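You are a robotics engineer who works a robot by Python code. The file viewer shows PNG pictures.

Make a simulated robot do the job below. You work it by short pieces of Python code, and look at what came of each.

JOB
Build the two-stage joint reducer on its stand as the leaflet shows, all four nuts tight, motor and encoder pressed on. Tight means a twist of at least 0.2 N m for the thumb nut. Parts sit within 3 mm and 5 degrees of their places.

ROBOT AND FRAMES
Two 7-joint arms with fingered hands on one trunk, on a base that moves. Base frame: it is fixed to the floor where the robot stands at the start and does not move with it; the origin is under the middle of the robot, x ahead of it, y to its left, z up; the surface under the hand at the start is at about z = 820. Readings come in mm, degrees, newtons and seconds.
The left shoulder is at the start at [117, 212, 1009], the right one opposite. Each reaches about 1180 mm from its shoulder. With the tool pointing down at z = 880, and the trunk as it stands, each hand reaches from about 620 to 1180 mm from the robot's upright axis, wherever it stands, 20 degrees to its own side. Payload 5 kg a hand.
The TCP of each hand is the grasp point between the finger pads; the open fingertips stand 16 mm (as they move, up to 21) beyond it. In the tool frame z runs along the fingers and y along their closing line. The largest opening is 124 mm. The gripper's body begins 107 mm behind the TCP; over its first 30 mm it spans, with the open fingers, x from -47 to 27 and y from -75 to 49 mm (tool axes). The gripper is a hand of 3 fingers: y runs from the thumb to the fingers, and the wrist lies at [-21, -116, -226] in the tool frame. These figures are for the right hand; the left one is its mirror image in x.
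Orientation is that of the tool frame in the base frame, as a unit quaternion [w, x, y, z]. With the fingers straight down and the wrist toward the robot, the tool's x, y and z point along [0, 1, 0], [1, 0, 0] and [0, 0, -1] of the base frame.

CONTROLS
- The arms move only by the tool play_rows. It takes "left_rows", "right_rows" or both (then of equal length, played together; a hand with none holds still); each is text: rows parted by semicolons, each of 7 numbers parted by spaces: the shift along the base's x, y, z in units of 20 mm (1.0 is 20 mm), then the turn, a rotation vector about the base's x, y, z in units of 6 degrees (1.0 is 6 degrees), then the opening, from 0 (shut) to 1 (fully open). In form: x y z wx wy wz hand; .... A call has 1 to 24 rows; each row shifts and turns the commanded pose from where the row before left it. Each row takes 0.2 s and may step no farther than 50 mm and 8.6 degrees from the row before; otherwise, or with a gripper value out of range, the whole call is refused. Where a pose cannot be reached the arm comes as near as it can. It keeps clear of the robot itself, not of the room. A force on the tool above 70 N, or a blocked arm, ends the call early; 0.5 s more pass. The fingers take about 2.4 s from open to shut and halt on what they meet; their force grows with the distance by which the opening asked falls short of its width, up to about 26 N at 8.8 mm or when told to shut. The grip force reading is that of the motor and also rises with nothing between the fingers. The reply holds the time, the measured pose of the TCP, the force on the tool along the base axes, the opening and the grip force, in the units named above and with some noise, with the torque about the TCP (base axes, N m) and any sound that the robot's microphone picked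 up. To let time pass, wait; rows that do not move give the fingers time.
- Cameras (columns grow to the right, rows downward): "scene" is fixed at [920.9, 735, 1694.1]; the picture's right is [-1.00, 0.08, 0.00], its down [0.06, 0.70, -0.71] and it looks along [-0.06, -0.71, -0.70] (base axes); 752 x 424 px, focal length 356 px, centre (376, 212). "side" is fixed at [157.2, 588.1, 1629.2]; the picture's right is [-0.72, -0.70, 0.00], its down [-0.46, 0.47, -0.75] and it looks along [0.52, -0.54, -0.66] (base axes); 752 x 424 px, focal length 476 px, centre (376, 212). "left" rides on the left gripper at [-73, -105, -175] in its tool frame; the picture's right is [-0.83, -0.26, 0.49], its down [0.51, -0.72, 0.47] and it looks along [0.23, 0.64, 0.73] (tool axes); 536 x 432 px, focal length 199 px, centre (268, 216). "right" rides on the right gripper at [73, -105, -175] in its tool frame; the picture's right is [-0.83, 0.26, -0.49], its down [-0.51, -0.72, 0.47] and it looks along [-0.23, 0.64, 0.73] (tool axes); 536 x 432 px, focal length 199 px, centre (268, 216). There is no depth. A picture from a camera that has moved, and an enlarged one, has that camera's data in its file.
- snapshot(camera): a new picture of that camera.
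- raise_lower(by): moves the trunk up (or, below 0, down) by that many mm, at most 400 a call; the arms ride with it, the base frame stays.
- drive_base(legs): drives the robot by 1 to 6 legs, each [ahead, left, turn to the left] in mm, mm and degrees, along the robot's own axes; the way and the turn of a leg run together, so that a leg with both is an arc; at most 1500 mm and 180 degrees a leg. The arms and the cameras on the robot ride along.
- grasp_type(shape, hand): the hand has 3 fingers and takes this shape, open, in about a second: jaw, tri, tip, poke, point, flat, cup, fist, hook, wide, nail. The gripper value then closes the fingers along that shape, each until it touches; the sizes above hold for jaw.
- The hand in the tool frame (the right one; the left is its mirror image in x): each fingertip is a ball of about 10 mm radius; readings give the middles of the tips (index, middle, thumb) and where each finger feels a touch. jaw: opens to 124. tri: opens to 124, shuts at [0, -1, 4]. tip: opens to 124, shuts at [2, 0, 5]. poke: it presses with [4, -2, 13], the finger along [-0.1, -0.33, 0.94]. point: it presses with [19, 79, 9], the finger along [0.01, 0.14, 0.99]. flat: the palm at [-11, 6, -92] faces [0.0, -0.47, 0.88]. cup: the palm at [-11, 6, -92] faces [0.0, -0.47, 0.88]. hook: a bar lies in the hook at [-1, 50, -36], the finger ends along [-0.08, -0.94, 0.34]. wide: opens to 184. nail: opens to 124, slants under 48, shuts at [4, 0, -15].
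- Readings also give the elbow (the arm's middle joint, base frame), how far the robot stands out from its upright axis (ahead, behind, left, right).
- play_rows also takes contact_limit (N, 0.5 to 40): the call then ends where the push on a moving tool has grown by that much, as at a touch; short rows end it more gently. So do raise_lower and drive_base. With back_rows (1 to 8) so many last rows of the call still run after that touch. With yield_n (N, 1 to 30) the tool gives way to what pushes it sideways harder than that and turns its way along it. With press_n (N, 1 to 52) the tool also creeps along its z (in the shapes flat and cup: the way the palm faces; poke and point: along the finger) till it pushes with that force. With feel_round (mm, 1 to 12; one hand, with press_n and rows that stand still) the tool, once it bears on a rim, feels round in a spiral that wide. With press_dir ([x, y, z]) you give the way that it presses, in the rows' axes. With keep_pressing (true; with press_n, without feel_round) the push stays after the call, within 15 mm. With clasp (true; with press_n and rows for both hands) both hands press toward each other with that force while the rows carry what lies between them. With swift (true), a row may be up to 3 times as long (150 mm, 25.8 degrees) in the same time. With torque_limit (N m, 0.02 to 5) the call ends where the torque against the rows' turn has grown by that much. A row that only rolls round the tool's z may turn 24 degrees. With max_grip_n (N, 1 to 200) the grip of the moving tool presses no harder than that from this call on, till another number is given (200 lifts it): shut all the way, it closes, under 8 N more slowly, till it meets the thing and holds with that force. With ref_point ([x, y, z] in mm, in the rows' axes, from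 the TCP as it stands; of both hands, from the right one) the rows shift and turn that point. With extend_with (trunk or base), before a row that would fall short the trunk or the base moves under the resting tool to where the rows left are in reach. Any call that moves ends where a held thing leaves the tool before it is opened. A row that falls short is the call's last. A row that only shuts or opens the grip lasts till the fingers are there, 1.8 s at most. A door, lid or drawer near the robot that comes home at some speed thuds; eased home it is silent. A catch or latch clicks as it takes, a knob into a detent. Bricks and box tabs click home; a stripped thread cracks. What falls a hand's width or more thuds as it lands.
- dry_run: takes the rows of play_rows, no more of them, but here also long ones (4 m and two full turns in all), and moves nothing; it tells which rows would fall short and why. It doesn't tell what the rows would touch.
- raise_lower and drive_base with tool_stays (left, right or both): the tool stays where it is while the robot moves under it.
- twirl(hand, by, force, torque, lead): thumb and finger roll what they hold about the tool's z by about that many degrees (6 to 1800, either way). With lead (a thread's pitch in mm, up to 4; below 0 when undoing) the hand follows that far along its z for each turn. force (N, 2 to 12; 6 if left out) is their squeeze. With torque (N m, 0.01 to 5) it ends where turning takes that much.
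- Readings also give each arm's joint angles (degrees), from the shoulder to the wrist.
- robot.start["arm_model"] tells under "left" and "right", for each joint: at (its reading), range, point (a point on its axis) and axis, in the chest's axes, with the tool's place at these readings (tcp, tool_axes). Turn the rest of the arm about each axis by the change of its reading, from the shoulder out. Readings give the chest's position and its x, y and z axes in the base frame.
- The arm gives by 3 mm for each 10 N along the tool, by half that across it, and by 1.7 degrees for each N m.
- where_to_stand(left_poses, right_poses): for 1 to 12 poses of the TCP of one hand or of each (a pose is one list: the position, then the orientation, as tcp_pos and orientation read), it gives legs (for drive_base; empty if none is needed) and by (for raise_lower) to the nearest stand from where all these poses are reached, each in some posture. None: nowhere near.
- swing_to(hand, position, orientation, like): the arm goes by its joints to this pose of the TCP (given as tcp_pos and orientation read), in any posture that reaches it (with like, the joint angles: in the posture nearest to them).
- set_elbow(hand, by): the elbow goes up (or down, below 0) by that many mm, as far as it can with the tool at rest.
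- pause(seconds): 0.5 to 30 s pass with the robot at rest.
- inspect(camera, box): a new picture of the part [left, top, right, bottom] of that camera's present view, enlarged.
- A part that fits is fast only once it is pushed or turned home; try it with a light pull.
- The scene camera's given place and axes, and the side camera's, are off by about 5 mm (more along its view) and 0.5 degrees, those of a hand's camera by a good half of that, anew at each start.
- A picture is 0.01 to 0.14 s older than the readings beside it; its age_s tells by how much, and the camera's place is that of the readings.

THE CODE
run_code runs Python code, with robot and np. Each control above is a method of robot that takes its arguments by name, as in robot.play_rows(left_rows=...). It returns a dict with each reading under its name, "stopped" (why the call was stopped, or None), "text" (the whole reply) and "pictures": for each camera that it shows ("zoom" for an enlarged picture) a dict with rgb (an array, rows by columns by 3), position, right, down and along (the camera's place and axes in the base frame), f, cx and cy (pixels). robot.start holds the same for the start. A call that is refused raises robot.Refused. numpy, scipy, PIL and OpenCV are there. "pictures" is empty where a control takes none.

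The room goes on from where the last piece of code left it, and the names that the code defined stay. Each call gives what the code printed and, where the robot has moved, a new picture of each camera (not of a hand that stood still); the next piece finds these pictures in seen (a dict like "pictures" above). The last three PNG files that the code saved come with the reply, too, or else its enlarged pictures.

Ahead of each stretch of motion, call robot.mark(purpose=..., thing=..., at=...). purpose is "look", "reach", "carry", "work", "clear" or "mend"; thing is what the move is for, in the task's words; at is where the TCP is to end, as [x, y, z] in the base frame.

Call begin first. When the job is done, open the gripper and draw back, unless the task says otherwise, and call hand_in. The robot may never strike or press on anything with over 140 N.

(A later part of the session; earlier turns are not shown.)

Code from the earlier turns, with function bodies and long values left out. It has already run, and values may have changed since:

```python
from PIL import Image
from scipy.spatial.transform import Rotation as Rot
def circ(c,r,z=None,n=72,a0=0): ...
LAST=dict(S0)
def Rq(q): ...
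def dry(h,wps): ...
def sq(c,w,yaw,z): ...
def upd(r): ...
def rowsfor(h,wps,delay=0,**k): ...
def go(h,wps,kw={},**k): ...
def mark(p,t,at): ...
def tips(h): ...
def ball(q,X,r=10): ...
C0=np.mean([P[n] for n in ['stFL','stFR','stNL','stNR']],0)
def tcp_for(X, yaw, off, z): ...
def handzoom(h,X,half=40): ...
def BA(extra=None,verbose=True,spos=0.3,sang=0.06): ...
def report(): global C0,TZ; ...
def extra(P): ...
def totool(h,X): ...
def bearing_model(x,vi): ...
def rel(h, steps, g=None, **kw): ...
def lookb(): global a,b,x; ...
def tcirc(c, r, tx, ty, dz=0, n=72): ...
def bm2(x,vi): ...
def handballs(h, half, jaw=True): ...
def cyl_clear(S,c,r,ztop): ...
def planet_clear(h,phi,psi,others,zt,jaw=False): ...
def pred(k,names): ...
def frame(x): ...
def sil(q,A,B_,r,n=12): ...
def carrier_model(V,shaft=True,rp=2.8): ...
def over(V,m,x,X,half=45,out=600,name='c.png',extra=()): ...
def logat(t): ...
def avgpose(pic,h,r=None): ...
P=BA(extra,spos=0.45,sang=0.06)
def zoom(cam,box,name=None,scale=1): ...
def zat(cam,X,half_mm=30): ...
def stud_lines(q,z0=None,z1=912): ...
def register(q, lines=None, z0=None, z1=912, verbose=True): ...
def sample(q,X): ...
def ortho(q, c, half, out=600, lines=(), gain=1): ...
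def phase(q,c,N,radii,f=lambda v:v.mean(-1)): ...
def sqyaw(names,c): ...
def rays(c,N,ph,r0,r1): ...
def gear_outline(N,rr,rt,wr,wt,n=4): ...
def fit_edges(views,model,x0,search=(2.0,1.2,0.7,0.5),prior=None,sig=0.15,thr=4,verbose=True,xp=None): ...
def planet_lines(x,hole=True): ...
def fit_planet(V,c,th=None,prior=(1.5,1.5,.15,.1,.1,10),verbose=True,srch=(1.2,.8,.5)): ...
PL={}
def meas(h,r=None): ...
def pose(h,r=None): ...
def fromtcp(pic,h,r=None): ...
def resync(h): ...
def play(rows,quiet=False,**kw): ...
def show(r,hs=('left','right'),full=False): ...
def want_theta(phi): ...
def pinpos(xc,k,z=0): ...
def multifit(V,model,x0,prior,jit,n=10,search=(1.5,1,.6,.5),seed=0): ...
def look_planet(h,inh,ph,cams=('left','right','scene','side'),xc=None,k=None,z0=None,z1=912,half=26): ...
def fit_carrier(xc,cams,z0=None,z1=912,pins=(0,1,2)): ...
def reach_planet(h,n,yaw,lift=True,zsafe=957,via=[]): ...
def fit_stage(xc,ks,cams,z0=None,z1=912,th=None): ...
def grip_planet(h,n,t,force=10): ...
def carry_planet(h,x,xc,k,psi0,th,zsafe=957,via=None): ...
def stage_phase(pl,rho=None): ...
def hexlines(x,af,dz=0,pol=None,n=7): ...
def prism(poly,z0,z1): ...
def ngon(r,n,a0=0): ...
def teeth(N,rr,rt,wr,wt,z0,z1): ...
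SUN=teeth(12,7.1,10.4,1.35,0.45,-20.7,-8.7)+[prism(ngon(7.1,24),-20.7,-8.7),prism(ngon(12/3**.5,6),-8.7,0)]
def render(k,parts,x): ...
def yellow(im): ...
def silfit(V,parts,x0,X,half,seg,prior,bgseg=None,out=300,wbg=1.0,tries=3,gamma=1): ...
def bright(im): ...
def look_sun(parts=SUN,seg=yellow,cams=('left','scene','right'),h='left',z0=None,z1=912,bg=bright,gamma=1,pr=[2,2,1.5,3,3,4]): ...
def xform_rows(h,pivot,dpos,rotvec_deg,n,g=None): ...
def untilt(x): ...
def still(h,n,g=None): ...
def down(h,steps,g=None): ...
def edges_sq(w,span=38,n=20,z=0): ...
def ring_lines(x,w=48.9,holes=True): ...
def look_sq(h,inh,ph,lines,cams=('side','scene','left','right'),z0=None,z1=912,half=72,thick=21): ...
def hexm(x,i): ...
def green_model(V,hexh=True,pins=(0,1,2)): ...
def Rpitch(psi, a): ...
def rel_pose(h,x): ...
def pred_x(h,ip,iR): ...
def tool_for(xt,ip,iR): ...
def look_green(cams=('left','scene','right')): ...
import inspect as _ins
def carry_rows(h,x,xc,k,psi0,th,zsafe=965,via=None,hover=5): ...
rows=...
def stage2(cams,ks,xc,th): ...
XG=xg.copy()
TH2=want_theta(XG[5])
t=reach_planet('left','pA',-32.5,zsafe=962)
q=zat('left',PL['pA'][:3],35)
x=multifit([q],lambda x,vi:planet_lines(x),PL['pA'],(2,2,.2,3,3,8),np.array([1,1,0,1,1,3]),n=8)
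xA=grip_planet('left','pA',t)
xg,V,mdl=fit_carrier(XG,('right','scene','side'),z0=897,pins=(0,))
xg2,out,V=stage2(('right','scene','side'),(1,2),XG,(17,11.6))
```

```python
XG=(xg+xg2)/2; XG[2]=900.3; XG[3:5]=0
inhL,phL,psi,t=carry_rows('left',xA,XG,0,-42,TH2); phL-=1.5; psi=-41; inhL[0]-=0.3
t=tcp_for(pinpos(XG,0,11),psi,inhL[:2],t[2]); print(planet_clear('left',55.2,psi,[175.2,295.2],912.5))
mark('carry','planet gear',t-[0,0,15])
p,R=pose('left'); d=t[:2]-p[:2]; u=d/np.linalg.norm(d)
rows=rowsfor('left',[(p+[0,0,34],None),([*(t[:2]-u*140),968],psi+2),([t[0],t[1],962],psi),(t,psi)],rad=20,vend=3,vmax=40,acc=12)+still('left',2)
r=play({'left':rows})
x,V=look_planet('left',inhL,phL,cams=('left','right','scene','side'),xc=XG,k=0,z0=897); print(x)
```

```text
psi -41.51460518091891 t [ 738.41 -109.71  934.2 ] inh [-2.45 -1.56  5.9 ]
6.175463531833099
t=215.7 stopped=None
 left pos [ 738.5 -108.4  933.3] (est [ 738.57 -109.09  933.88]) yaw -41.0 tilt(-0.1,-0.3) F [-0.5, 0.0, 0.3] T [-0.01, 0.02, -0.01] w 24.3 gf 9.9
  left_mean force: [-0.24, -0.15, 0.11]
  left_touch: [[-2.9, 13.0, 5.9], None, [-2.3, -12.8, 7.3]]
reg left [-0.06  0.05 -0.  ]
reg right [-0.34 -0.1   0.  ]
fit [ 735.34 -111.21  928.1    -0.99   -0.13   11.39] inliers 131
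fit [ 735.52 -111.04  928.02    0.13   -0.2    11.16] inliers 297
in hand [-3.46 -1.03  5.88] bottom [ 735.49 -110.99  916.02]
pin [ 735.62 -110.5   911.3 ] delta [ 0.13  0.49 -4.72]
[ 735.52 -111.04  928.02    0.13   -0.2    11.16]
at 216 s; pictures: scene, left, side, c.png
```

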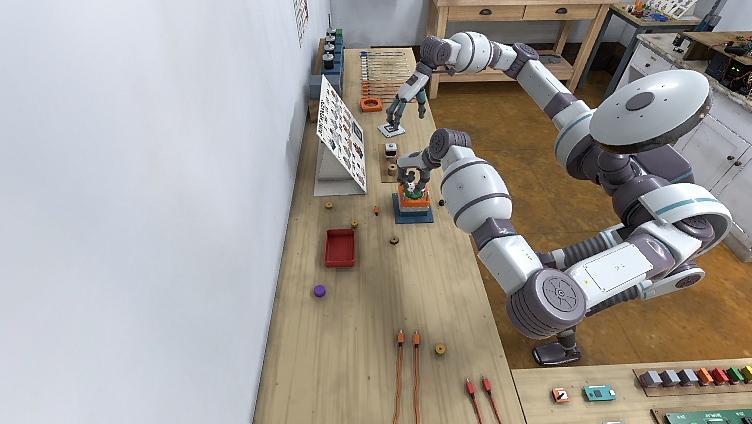

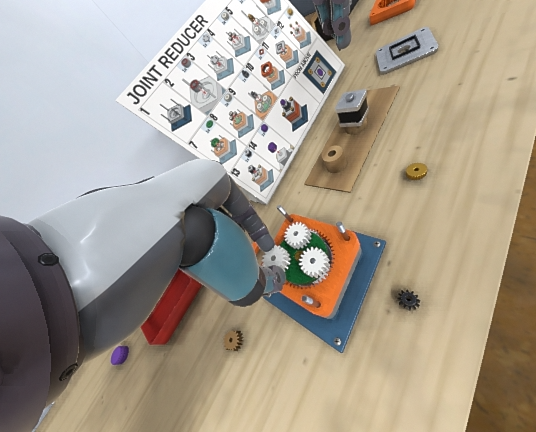

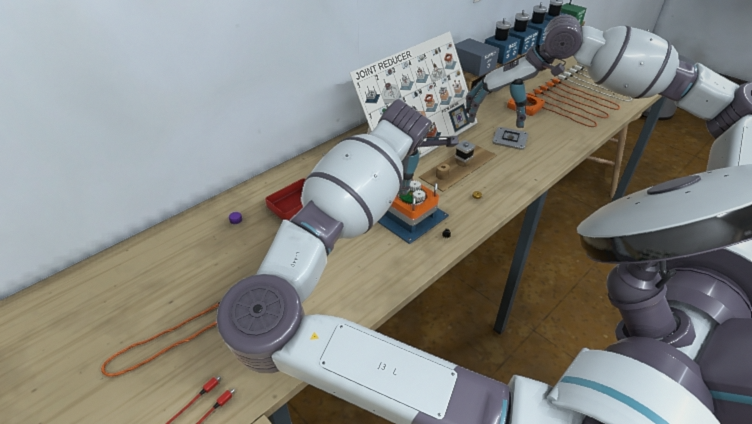

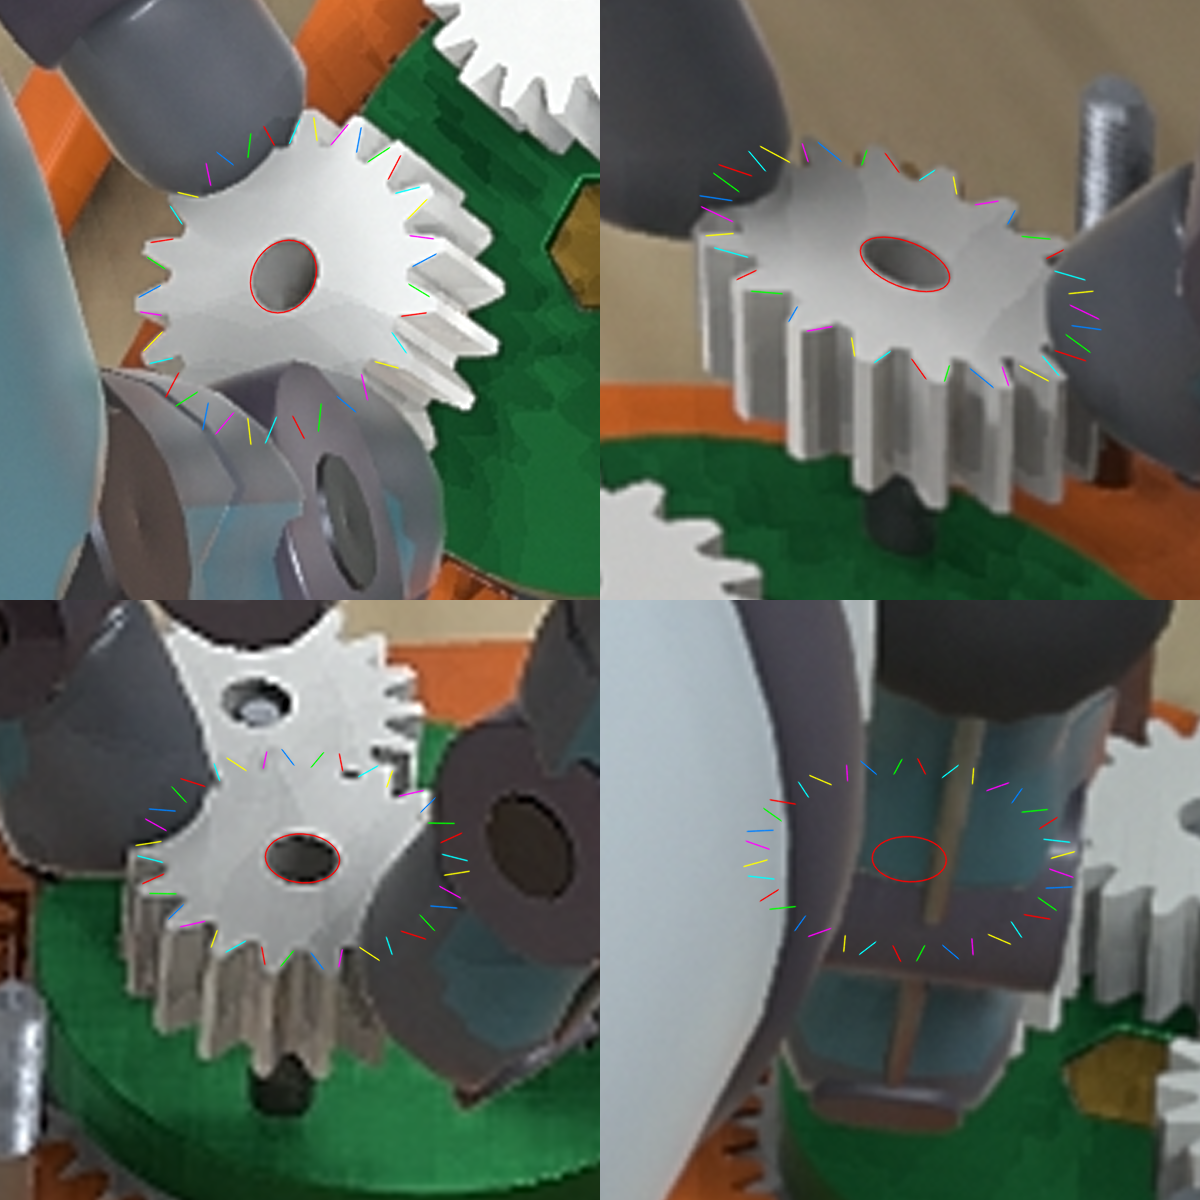

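```python
rows=[[0.1/20,0.4/20,-1.7/20,0,0,0,0]]+down('left',[1.6,1.5,1.5,2])+[[0.1/20,-0.6/20,-2.5/20,0,0,0,0],[0.1/20,-0.6/20,-2.5/20,0,0,0,0]]+down('left',[1.4])
r=play({'left':rows},contact_limit=3)
xg,out,V=stage2(('left','right','scene'),(0,1,2),np.array([723,-129.8,900.3,0,0,55.2]),(11.2,17,11.6))
```

```text
t=217.7 stopped=None
 left pos [ 739.  -110.   918.7] (est [ 738.91 -109.93  919.01]) yaw -41.0 tilt(-0.1,-0.3) F [1.1, -0.3, 0.2] T [0.03, -0.02, 0.03] w 23.4 gf 10.1
  left_touch: [[-2.7, 13.0, 6.3], None, [-1.0, -12.8, 6.6]]
fit [ 735.4  -112.63  912.89   -0.91   -0.13   11.98] inliers 283
fit [ 699.71 -127.65  912.8    -0.63   -0.23   14.87] inliers 290
fit [ 731.48 -151.29  912.87   -0.68    0.51    9.54] inliers 288
carrier [ 722.2  -130.52  900.3     0.      0.     53.46] off axis [-0.89 -0.22]
at 218 s; pictures: scene, left, side, c.png
```

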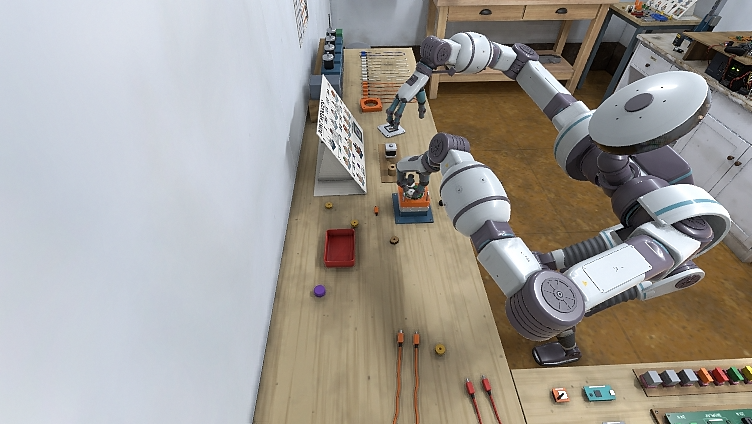

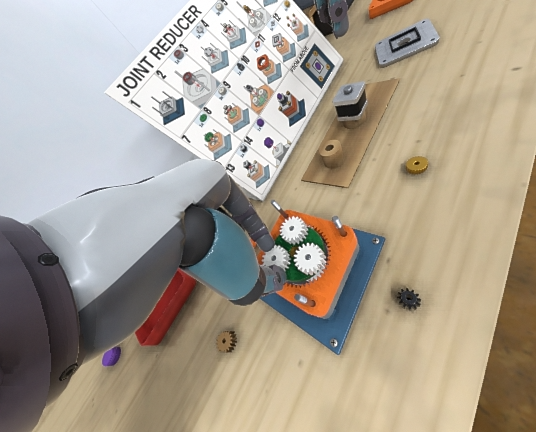

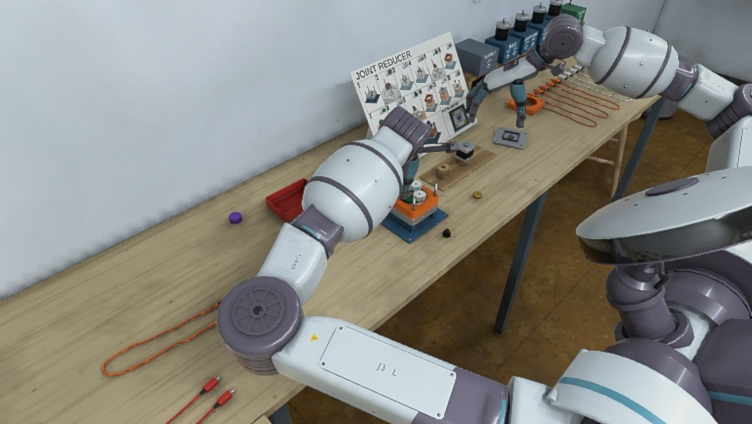

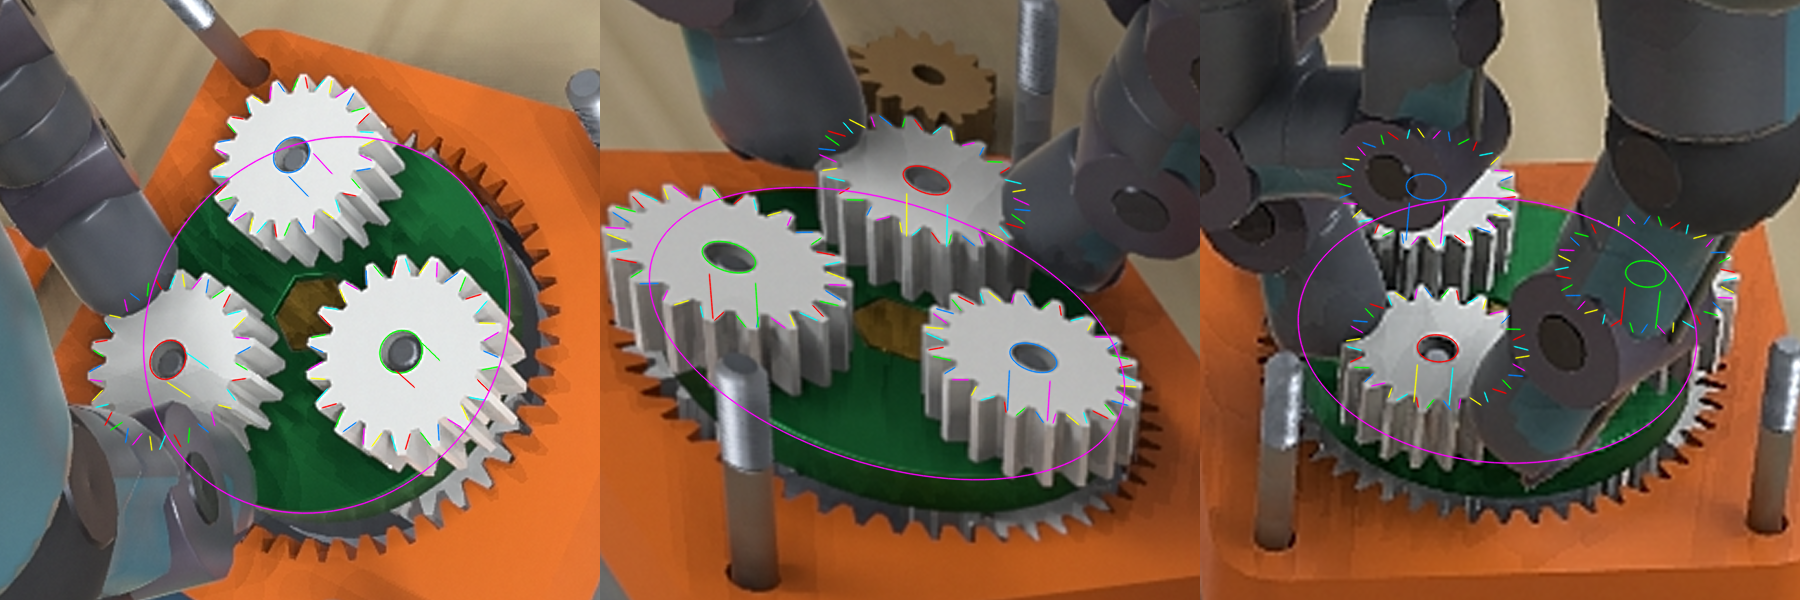

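```python
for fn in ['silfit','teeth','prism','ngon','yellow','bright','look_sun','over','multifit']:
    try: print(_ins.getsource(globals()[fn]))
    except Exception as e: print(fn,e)
print(type(SUN), [np.shape(s) for s in SUN] if isinstance(SUN,list) else SUN)
V=[zat(c_,P['pin']-[0,0,8],25) for c_ in ('left','right','scene','side')]
over(V,lambda x,i:[(circ(P['pin'],6),None),(circ(P['pin']-[0,0,6.5],10.5),None)],None,P['pin']-[0,0,8],22)
for yw in (-60,-75,-90,-105):
    print(yw,dry('left',[([739,-110,962],-41),([616,-140,950],yw),([616,-140,837],yw),([616,-140,965],yw),([723,-130,965],-90),([723,-130,929],-90)]).split('\n')[0])
```

```text
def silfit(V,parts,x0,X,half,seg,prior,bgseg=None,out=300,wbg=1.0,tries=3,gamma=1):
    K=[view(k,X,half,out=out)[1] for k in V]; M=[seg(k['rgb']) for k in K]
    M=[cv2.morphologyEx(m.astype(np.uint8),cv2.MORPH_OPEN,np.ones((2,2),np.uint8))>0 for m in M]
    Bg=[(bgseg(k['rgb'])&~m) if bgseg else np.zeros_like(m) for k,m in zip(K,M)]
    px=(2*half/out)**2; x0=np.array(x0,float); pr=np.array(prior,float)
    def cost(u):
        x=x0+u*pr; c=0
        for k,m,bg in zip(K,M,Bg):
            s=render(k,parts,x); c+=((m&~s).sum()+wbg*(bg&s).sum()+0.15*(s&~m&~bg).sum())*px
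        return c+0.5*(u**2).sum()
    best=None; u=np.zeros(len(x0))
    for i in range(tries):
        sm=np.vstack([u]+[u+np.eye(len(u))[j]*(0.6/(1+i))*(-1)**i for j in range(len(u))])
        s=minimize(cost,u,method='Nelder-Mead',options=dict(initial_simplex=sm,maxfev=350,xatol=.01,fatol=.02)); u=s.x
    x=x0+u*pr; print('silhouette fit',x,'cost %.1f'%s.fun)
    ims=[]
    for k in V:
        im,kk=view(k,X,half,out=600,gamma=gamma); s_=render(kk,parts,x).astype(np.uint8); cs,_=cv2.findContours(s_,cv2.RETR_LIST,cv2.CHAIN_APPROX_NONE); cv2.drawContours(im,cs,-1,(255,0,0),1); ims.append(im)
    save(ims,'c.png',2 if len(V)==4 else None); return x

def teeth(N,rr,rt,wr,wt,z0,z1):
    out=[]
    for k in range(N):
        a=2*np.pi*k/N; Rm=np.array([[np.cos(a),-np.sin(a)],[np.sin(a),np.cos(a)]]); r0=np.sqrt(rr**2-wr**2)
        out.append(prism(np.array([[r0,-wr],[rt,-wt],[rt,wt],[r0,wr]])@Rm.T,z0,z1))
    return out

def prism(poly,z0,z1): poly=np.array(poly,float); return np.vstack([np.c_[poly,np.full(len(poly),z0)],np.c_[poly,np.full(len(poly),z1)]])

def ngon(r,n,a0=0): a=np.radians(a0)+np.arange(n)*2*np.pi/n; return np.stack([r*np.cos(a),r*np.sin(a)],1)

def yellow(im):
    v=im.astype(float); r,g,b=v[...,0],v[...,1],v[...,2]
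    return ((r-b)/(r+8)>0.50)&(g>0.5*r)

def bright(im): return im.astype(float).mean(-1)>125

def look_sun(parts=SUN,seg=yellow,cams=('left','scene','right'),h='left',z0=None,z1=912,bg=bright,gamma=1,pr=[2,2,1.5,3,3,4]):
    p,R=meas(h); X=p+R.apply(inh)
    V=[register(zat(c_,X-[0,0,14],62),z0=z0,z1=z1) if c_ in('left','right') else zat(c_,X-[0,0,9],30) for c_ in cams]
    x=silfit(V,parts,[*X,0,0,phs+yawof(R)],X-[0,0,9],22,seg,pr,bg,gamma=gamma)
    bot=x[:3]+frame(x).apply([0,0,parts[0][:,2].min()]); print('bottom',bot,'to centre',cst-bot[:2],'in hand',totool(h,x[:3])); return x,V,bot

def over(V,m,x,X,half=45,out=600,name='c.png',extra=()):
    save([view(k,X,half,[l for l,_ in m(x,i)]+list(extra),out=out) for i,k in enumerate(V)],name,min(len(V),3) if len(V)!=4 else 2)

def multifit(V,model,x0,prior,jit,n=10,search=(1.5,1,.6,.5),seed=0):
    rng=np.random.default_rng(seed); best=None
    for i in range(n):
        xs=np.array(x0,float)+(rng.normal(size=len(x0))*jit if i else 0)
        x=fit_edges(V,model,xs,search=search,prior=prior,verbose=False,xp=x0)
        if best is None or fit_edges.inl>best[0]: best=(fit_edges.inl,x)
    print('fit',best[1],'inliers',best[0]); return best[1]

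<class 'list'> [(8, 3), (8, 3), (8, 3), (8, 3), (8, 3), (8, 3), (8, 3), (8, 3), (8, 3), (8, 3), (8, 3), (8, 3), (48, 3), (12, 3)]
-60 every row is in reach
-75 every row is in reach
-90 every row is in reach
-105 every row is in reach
at 218 s; pictures: scene, side, c.png
```

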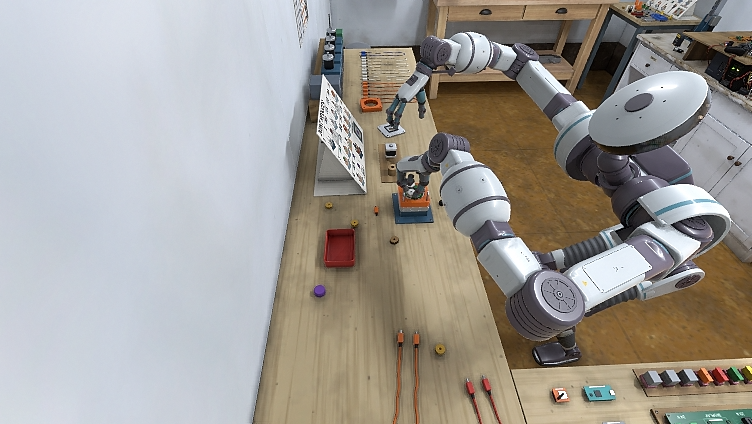

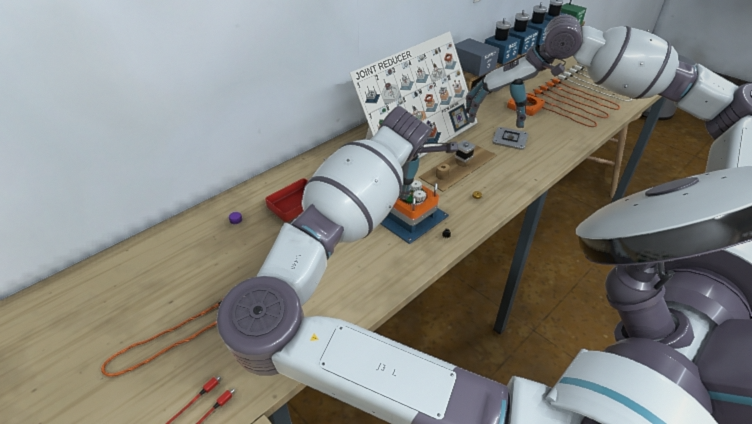

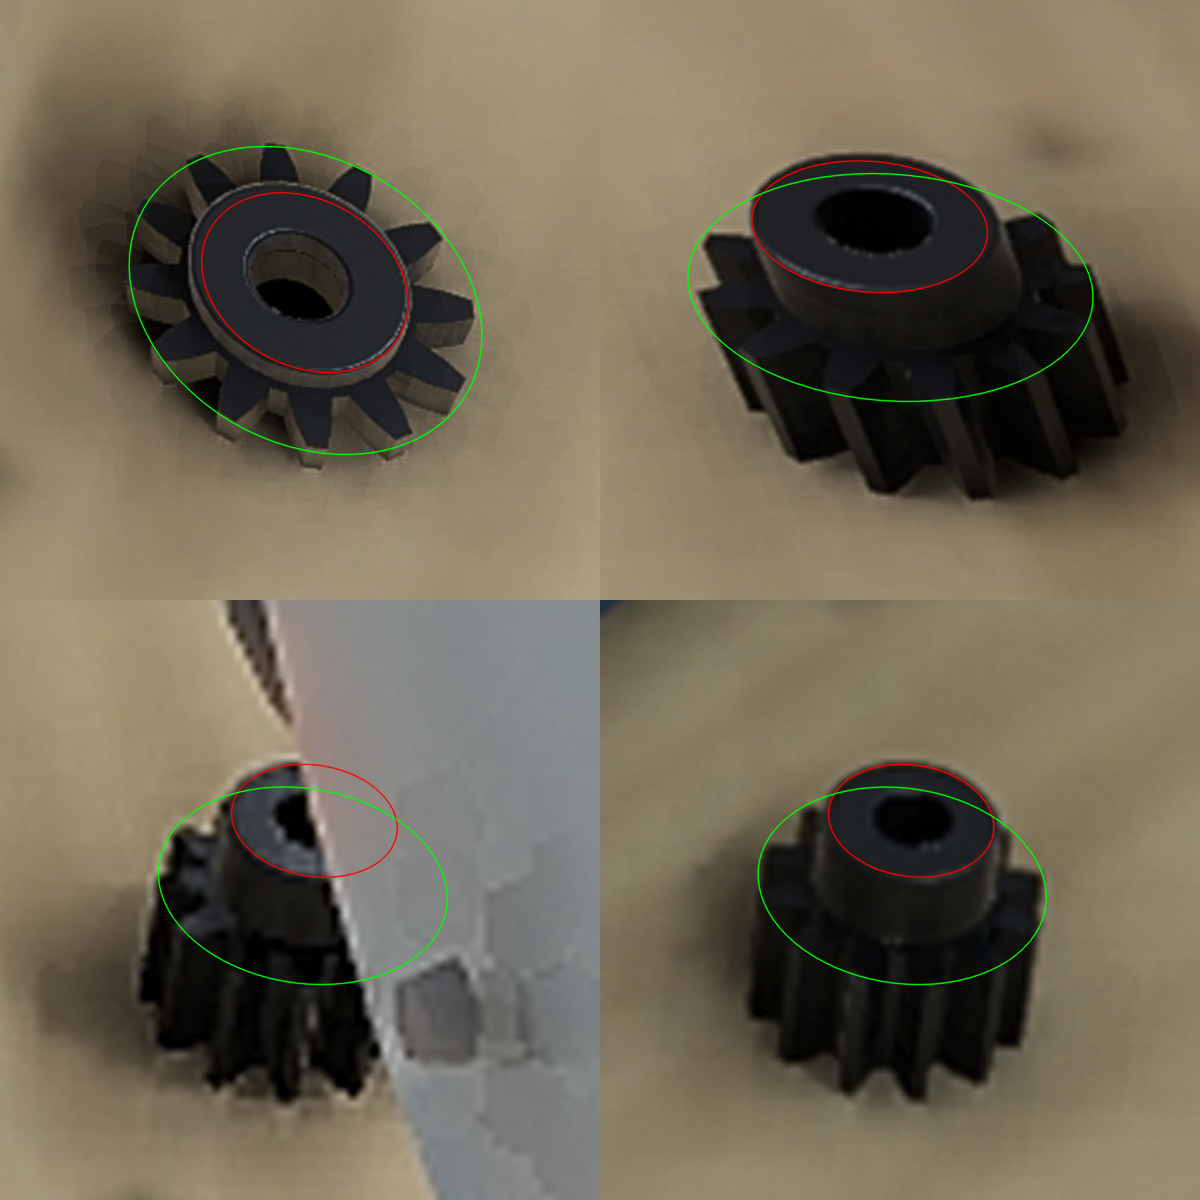

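```python
def pin_lines(x,rh=6.4,hh=6.3,teeth_=True):
    R=frame(x); c=np.array(x[:3]); L=[(c+R.apply(circ([0,0,0],rh,n=50)),None),(c+R.apply(circ([0,0,0],3.0,n=30)),None)]
    if teeth_:
        for k in range(12):
            Q=Rot.from_euler('z',30*k,degrees=True)
            for s in(1,-1):
                pts=np.array([[7.6+2.7*u,s*(1.3-0.72*u),-hh] for u in np.linspace(0,1,5)]); L.append((c+R.apply(Q.apply(pts)),None))
    return L
def gam(q,g=0.55):
    k=dict(q); k['rgb']=(255*(q['rgb']/255.)**g).astype(np.uint8); return k
Vp=[gam(v) for v in V]
best=None
for th in (0,8,15,22):
    x=multifit([Vp[0],Vp[1],Vp[3]],lambda x,i:pin_lines(x),[*P['pin'],0,0,th],(2,2,1,.5,.5,10),np.array([.4,.4,.3,0,0,2]),n=4)
    if best is None or fit_edges.inl>best[0]: best=(fit_edges.inl,x)
XPIN=best[1]; over(Vp,lambda x,i:pin_lines(x),XPIN,XPIN[:3]-[0,0,6],18); print(XPIN)
```

```text
fit [ 616.71 -140.26  838.62    2.01   -0.17   -5.64] inliers 246
fit [ 616.95 -140.33  838.63    1.02    0.65    8.69] inliers 223
fit [ 616.96 -140.36  838.51   -0.23    0.55   20.34] inliers 325
fit [ 616.97 -140.35  838.49   -0.13    0.6    20.38] inliers 325
[ 616.97 -140.35  838.49   -0.13    0.6    20.38]
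at 218 s; pictures: c.png
```

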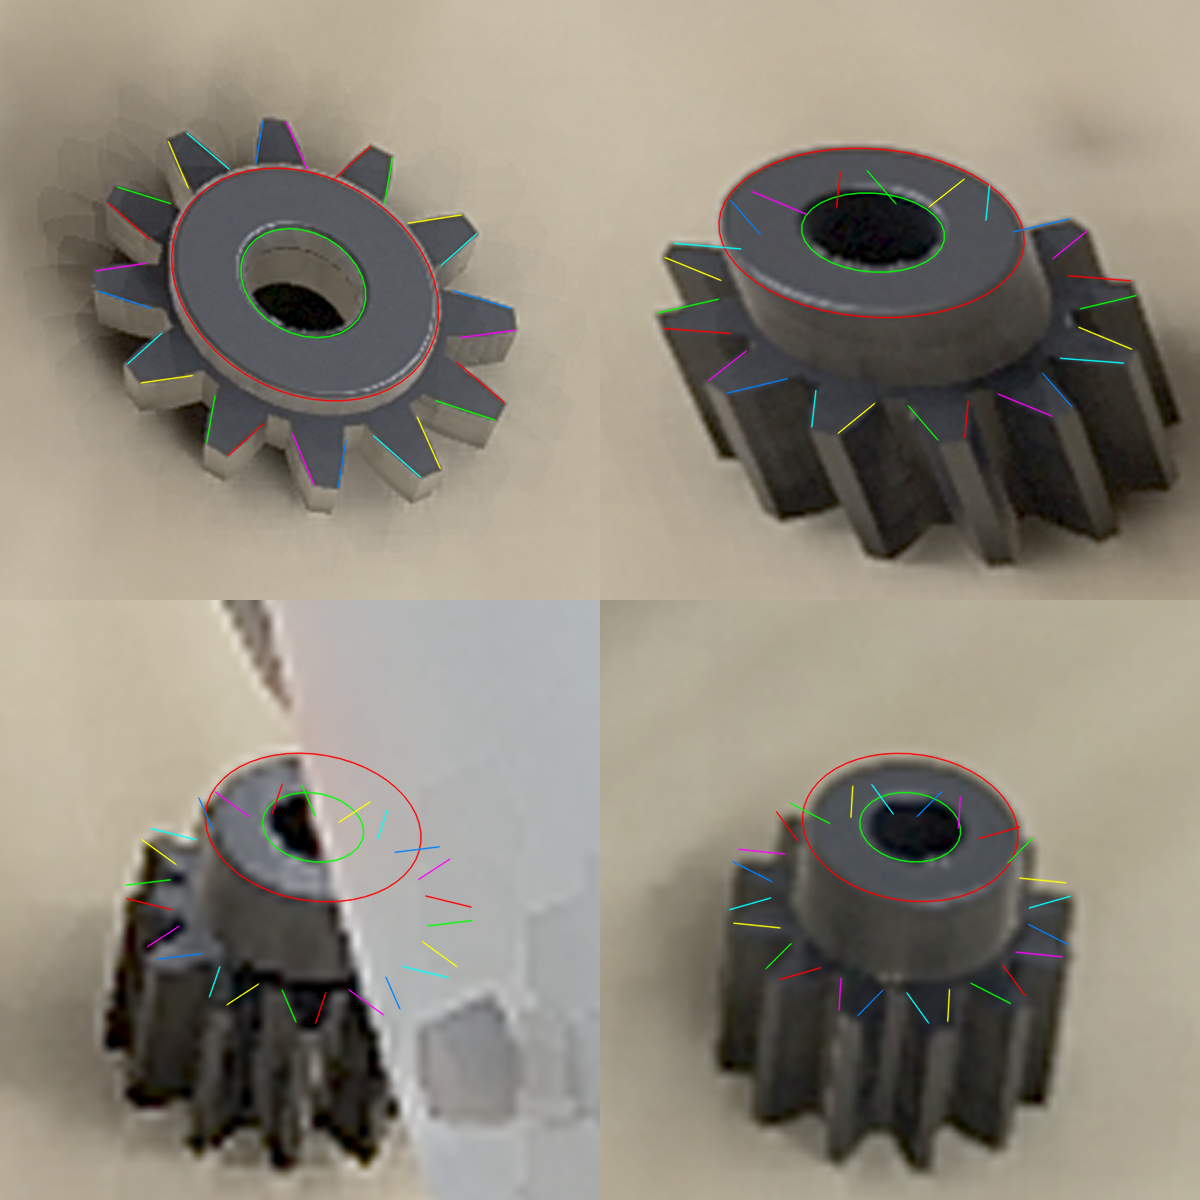

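```python
r=play({'left':[[0.4/20,0.1/20,0,0,0,0,0],[0,0,0,0,0,0,0.27],[0,0,0.5/20,0,0,0,0.27]]},quiet=True)
p,R=pose('left'); tP=tcp_for(XPIN,-75,(-1.8,-1.0),842.3)
mark('reach','pinion',tP)
r=go('left',[([p[0],p[1],962],None,0.27),([tP[0],tP[1],962],-72,0.26),([tP[0],tP[1],900],-75,0.25),(tP+[0,0,3],-75,0.24)],rad=22,vend=4,vmax=36,acc=12)
q=gam(zat('left',XPIN[:3],30))
x=multifit([q],lambda x,vi:pin_lines(x),XPIN,(2,2,.2,1,1,3),np.array([1,1,0,0,0,1]),n=8); print('seen',totool('left',x[:3]),'BA',totool('left',XPIN[:3]))
over([q],lambda x,vi:pin_lines(x),x,x[:3],28); Image.open('c.png').save('a.png')
xg,out,V=stage2(('right','scene','side'),(0,1,2),xg,(12,14.9,9.5))
```

```text
t=222.5 stopped=None
 left pos [ 620.3 -140.9  844.9] (est [ 619.43 -140.86  845.16]) yaw -74.6 tilt(0.3,0.0) F [-0.7, -0.4, -0.1] T [0.0, -0.02, 0.0] w 29.7 gf 0.0
fit [ 616.54 -139.91  838.44    1.84   -1.05   20.2 ] inliers 132
seen [-2.56 -1.68  6.71] BA [-2.26 -1.15  6.66]
fit [ 736.61 -112.63  912.68   -0.3    -0.22   12.34] inliers 274
fit [ 700.18 -127.06  912.67   -0.2    -0.17   13.73] inliers 296
fit [ 731.48 -151.32  912.68   -0.21   -0.02    8.41] inliers 268
carrier [ 722.76 -130.34  900.3     0.      0.     52.1 ] off axis [-0.33 -0.03]
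at 222 s; pictures: scene, left, side, a.png, c.png
```

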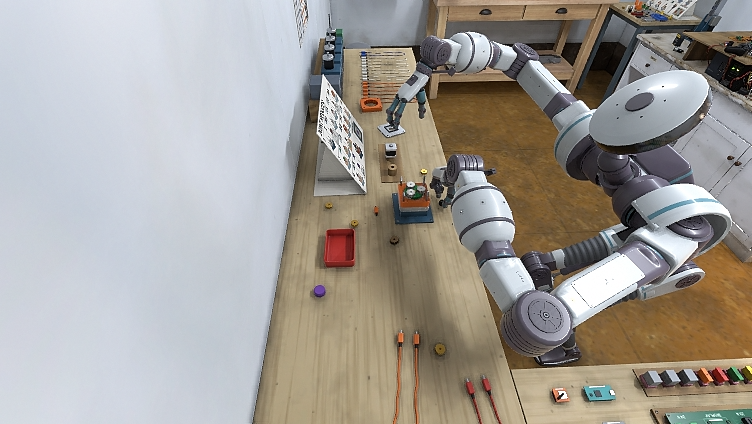

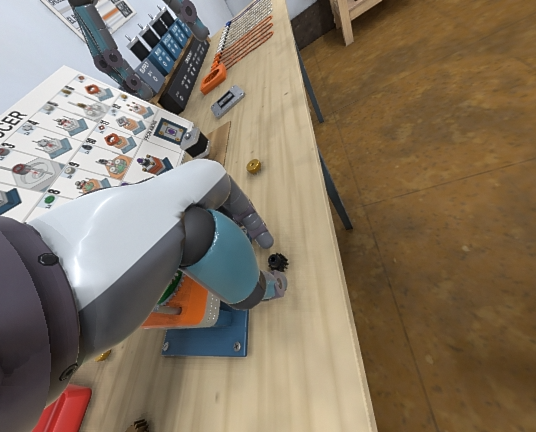

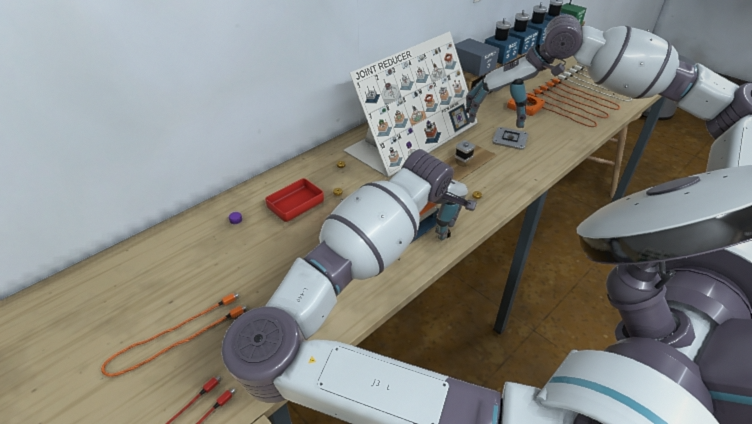

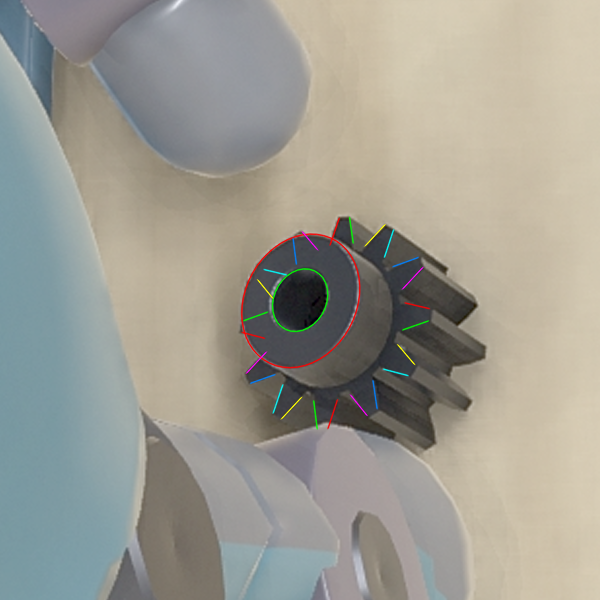

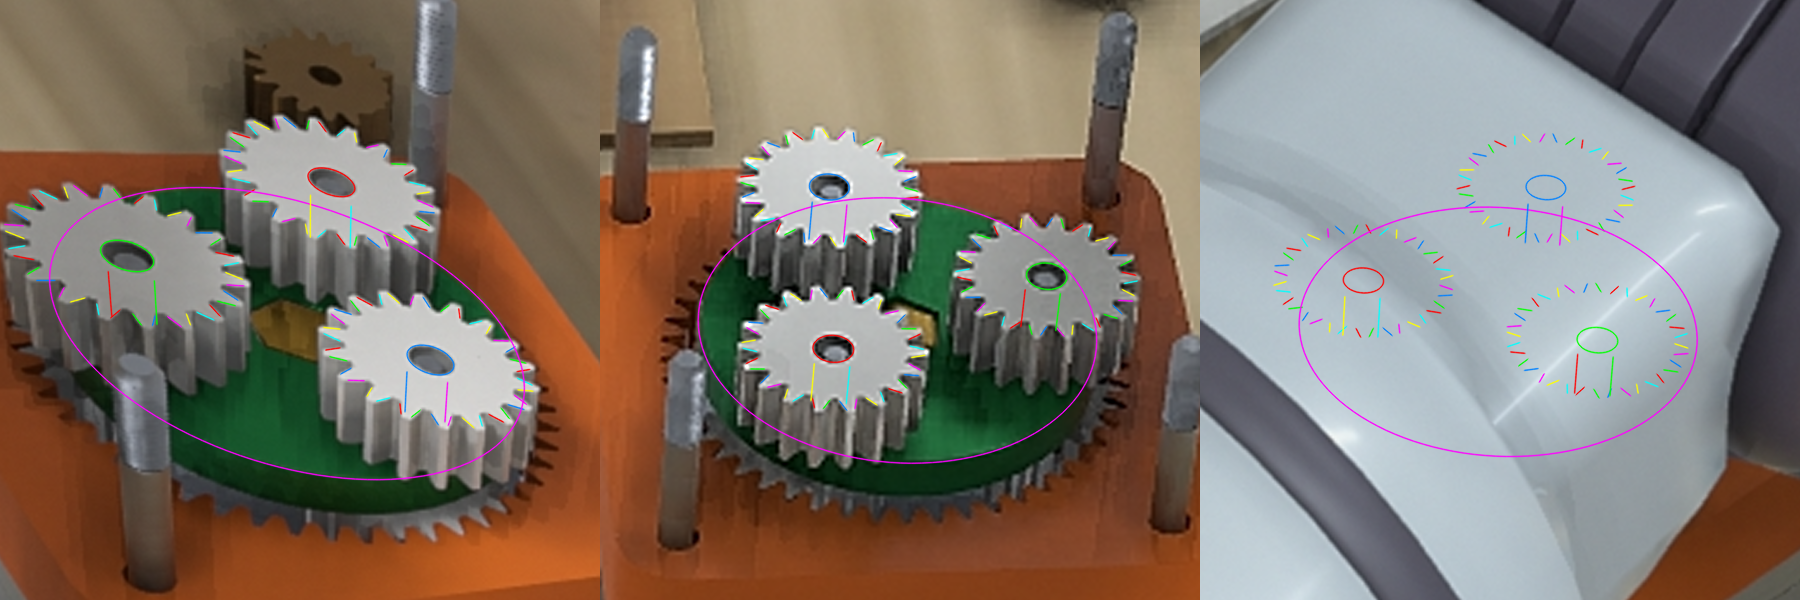

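```python
XG=xg.copy(); STG=out
r=rel('left',[(-0.2,0.2,-1.9,0,0.21),(0,0.1,-0.9,0,0.18),(0,0,0,0,0),(0,0,0,0,0)],max_grip_n=8)
print(LAST['left_fingertips'])
V=[gam(zat(c_,XPIN[:3],30)) for c_ in ('left','right','side')]
x=multifit(V[:1],lambda x,vi:pin_lines(x),XPIN,(2,2,.2,3,3,5),np.array([1,1,0,1,1,2]),n=8); print('seen',totool('left',x[:3]))
over(V,lambda x,vi:pin_lines(x),x,x[:3]-[0,0,4],24)
```

```text
t=224.7 stopped=None
 left pos [ 618.7 -141.3  843.8] (est [ 619.05 -140.82  842.86]) yaw -74.6 tilt(0.3,0.0) F [-0.2, -0.3, 0.3] T [0.01, 0.01, -0.03] w 6.8 gf 7.8
  left_mean force: [-0.2, -0.1, 0.17]
  left_touch: [[-1.8, 4.3, 5.8], None, [-0.6, -7.3, 5.7]]
[[-2.9, 12.0, 5.7], [12.8, -4.8, -61.9], [0.2, -16.1, 3.5]]
fit [ 616.23 -139.35  838.48    3.24   -1.06   18.75] inliers 85
seen [-2.34 -2.16  4.37]
at 225 s; pictures: scene, left, side, c.png
```

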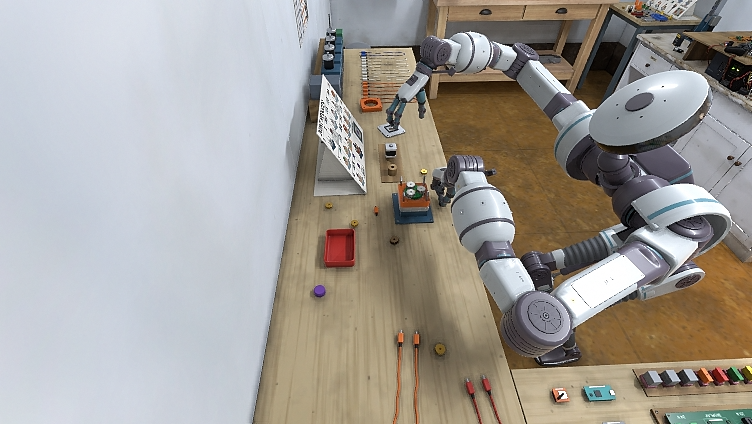

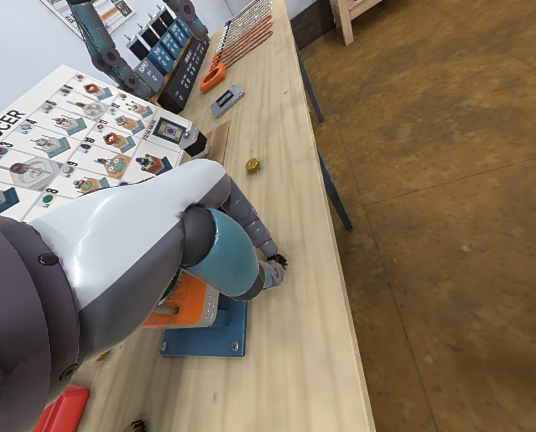

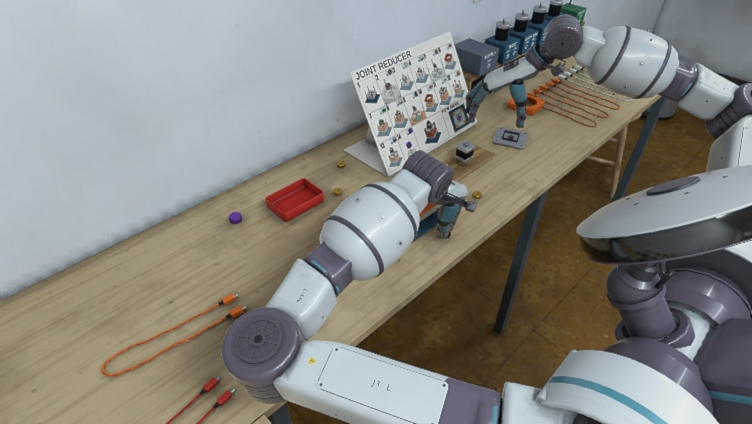

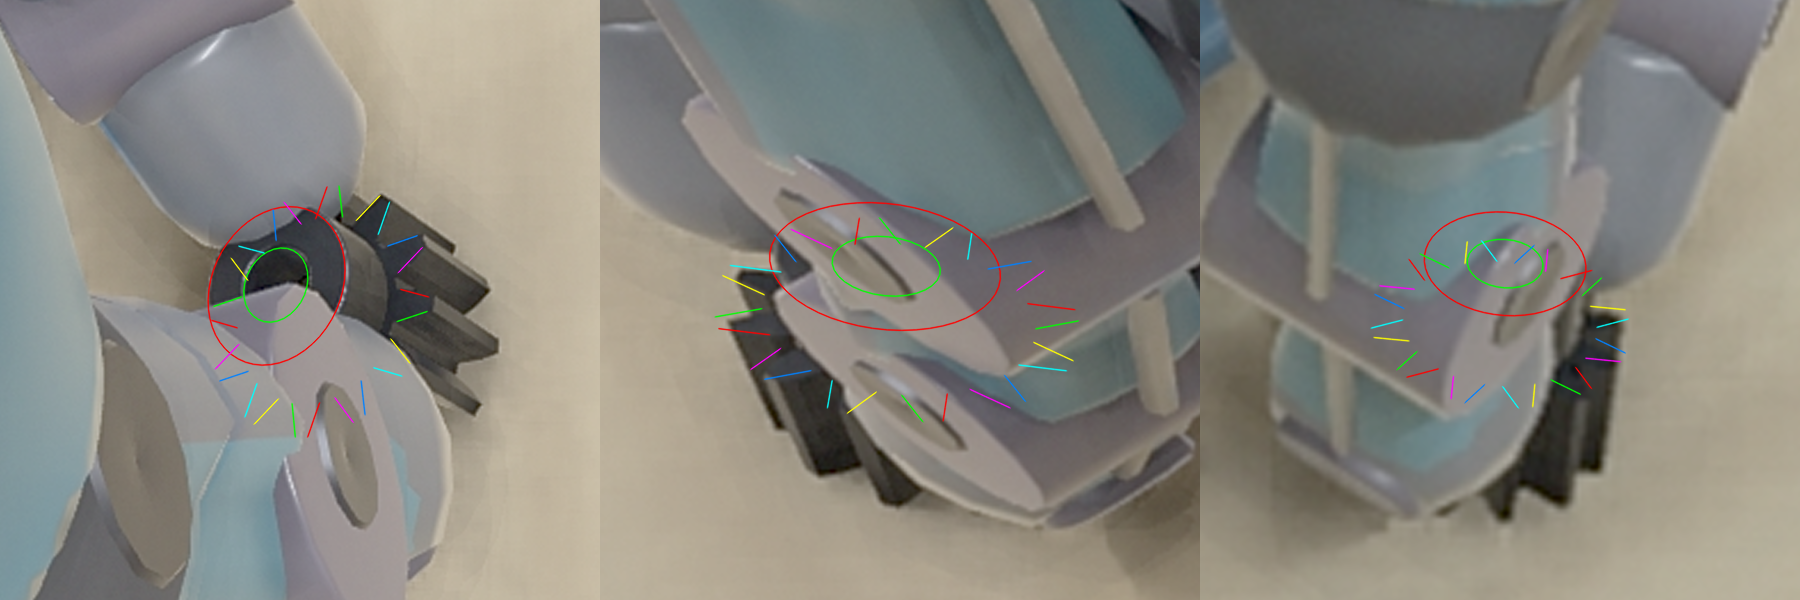

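```python
inhP=np.array([-2.5,-1.9,5.5]); phP=19.3+74.6; psi=-86
t=tcp_for(XG,psi,inhP[:2],912.7+3+18.2+5.5); print(t)
mark('carry','pinion',t-[0,0,10])
p,R=pose('left')
rows=rowsfor('left',[([p[0],p[1],956],-77),([t[0],t[1],958],psi),(t,psi)],rad=24,vend=3,vmax=36,acc=12)+still('left',1)
r=play({'left':rows},max_grip_n=6); print(LAST['left_fingertips'])
def look_pin(cams=('left','right','scene','side')):
    p,R=pose('left'); X=p+R.apply(inhP)
    V=[gam(register(zat(c_,X-[0,0,12],62),z0=897) if c_ in('left','right') else zat(c_,X-[0,0,6],30)) for c_ in cams]
    return X,V
X,V=look_pin(); x=np.array([*X,0,0,(phP+psi)%30])
x=multifit(V[:1],lambda x,vi:pin_lines(x),x,(2,2,.4,4,4,5),np.array([1,1,0,1,1,2]),n=8); print('seen',totool('left',x[:3]))
def pin_full(x,i): 
    return pin_lines(x)+[(np.array(x[:3])+frame(x).apply(circ([0,0,-18.2],10.5)),None)]
over(V,pin_full,x,x[:3]-[0,0,10],24)
```

```text
[ 725.38 -132.06  939.4 ]
t=225.8 stopped=stopped in row 4 (left hand): the held thing left the tool; the commanded pose is now the measured one
 left pos [ 619.3 -140.9  869.2] (est [ 619.3 -140.9  869.2]) yaw -75.2 tilt(0.5,0.1) F [-0.7, -1.0, -0.7] T [0.02, -0.01, 0.0] w 0.0 gf 3.1
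  stopped in row 4 (left hand): the held thing left the tool; the commanded pose is now the measured one
[[-3.8, 4.6, 5.2], [13.3, -3.8, -56.8], [0.1, -11.4, 3.8]]
reg left [0. 0. 0.]
reg right [-0.26  0.03  0.  ]
fit [ 614.62 -140.41  863.64    6.67   -1.03    7.02] inliers 58
seen [-4.44 -1.68  5.53]
at 227 s; pictures: scene, left, side, c.png
```

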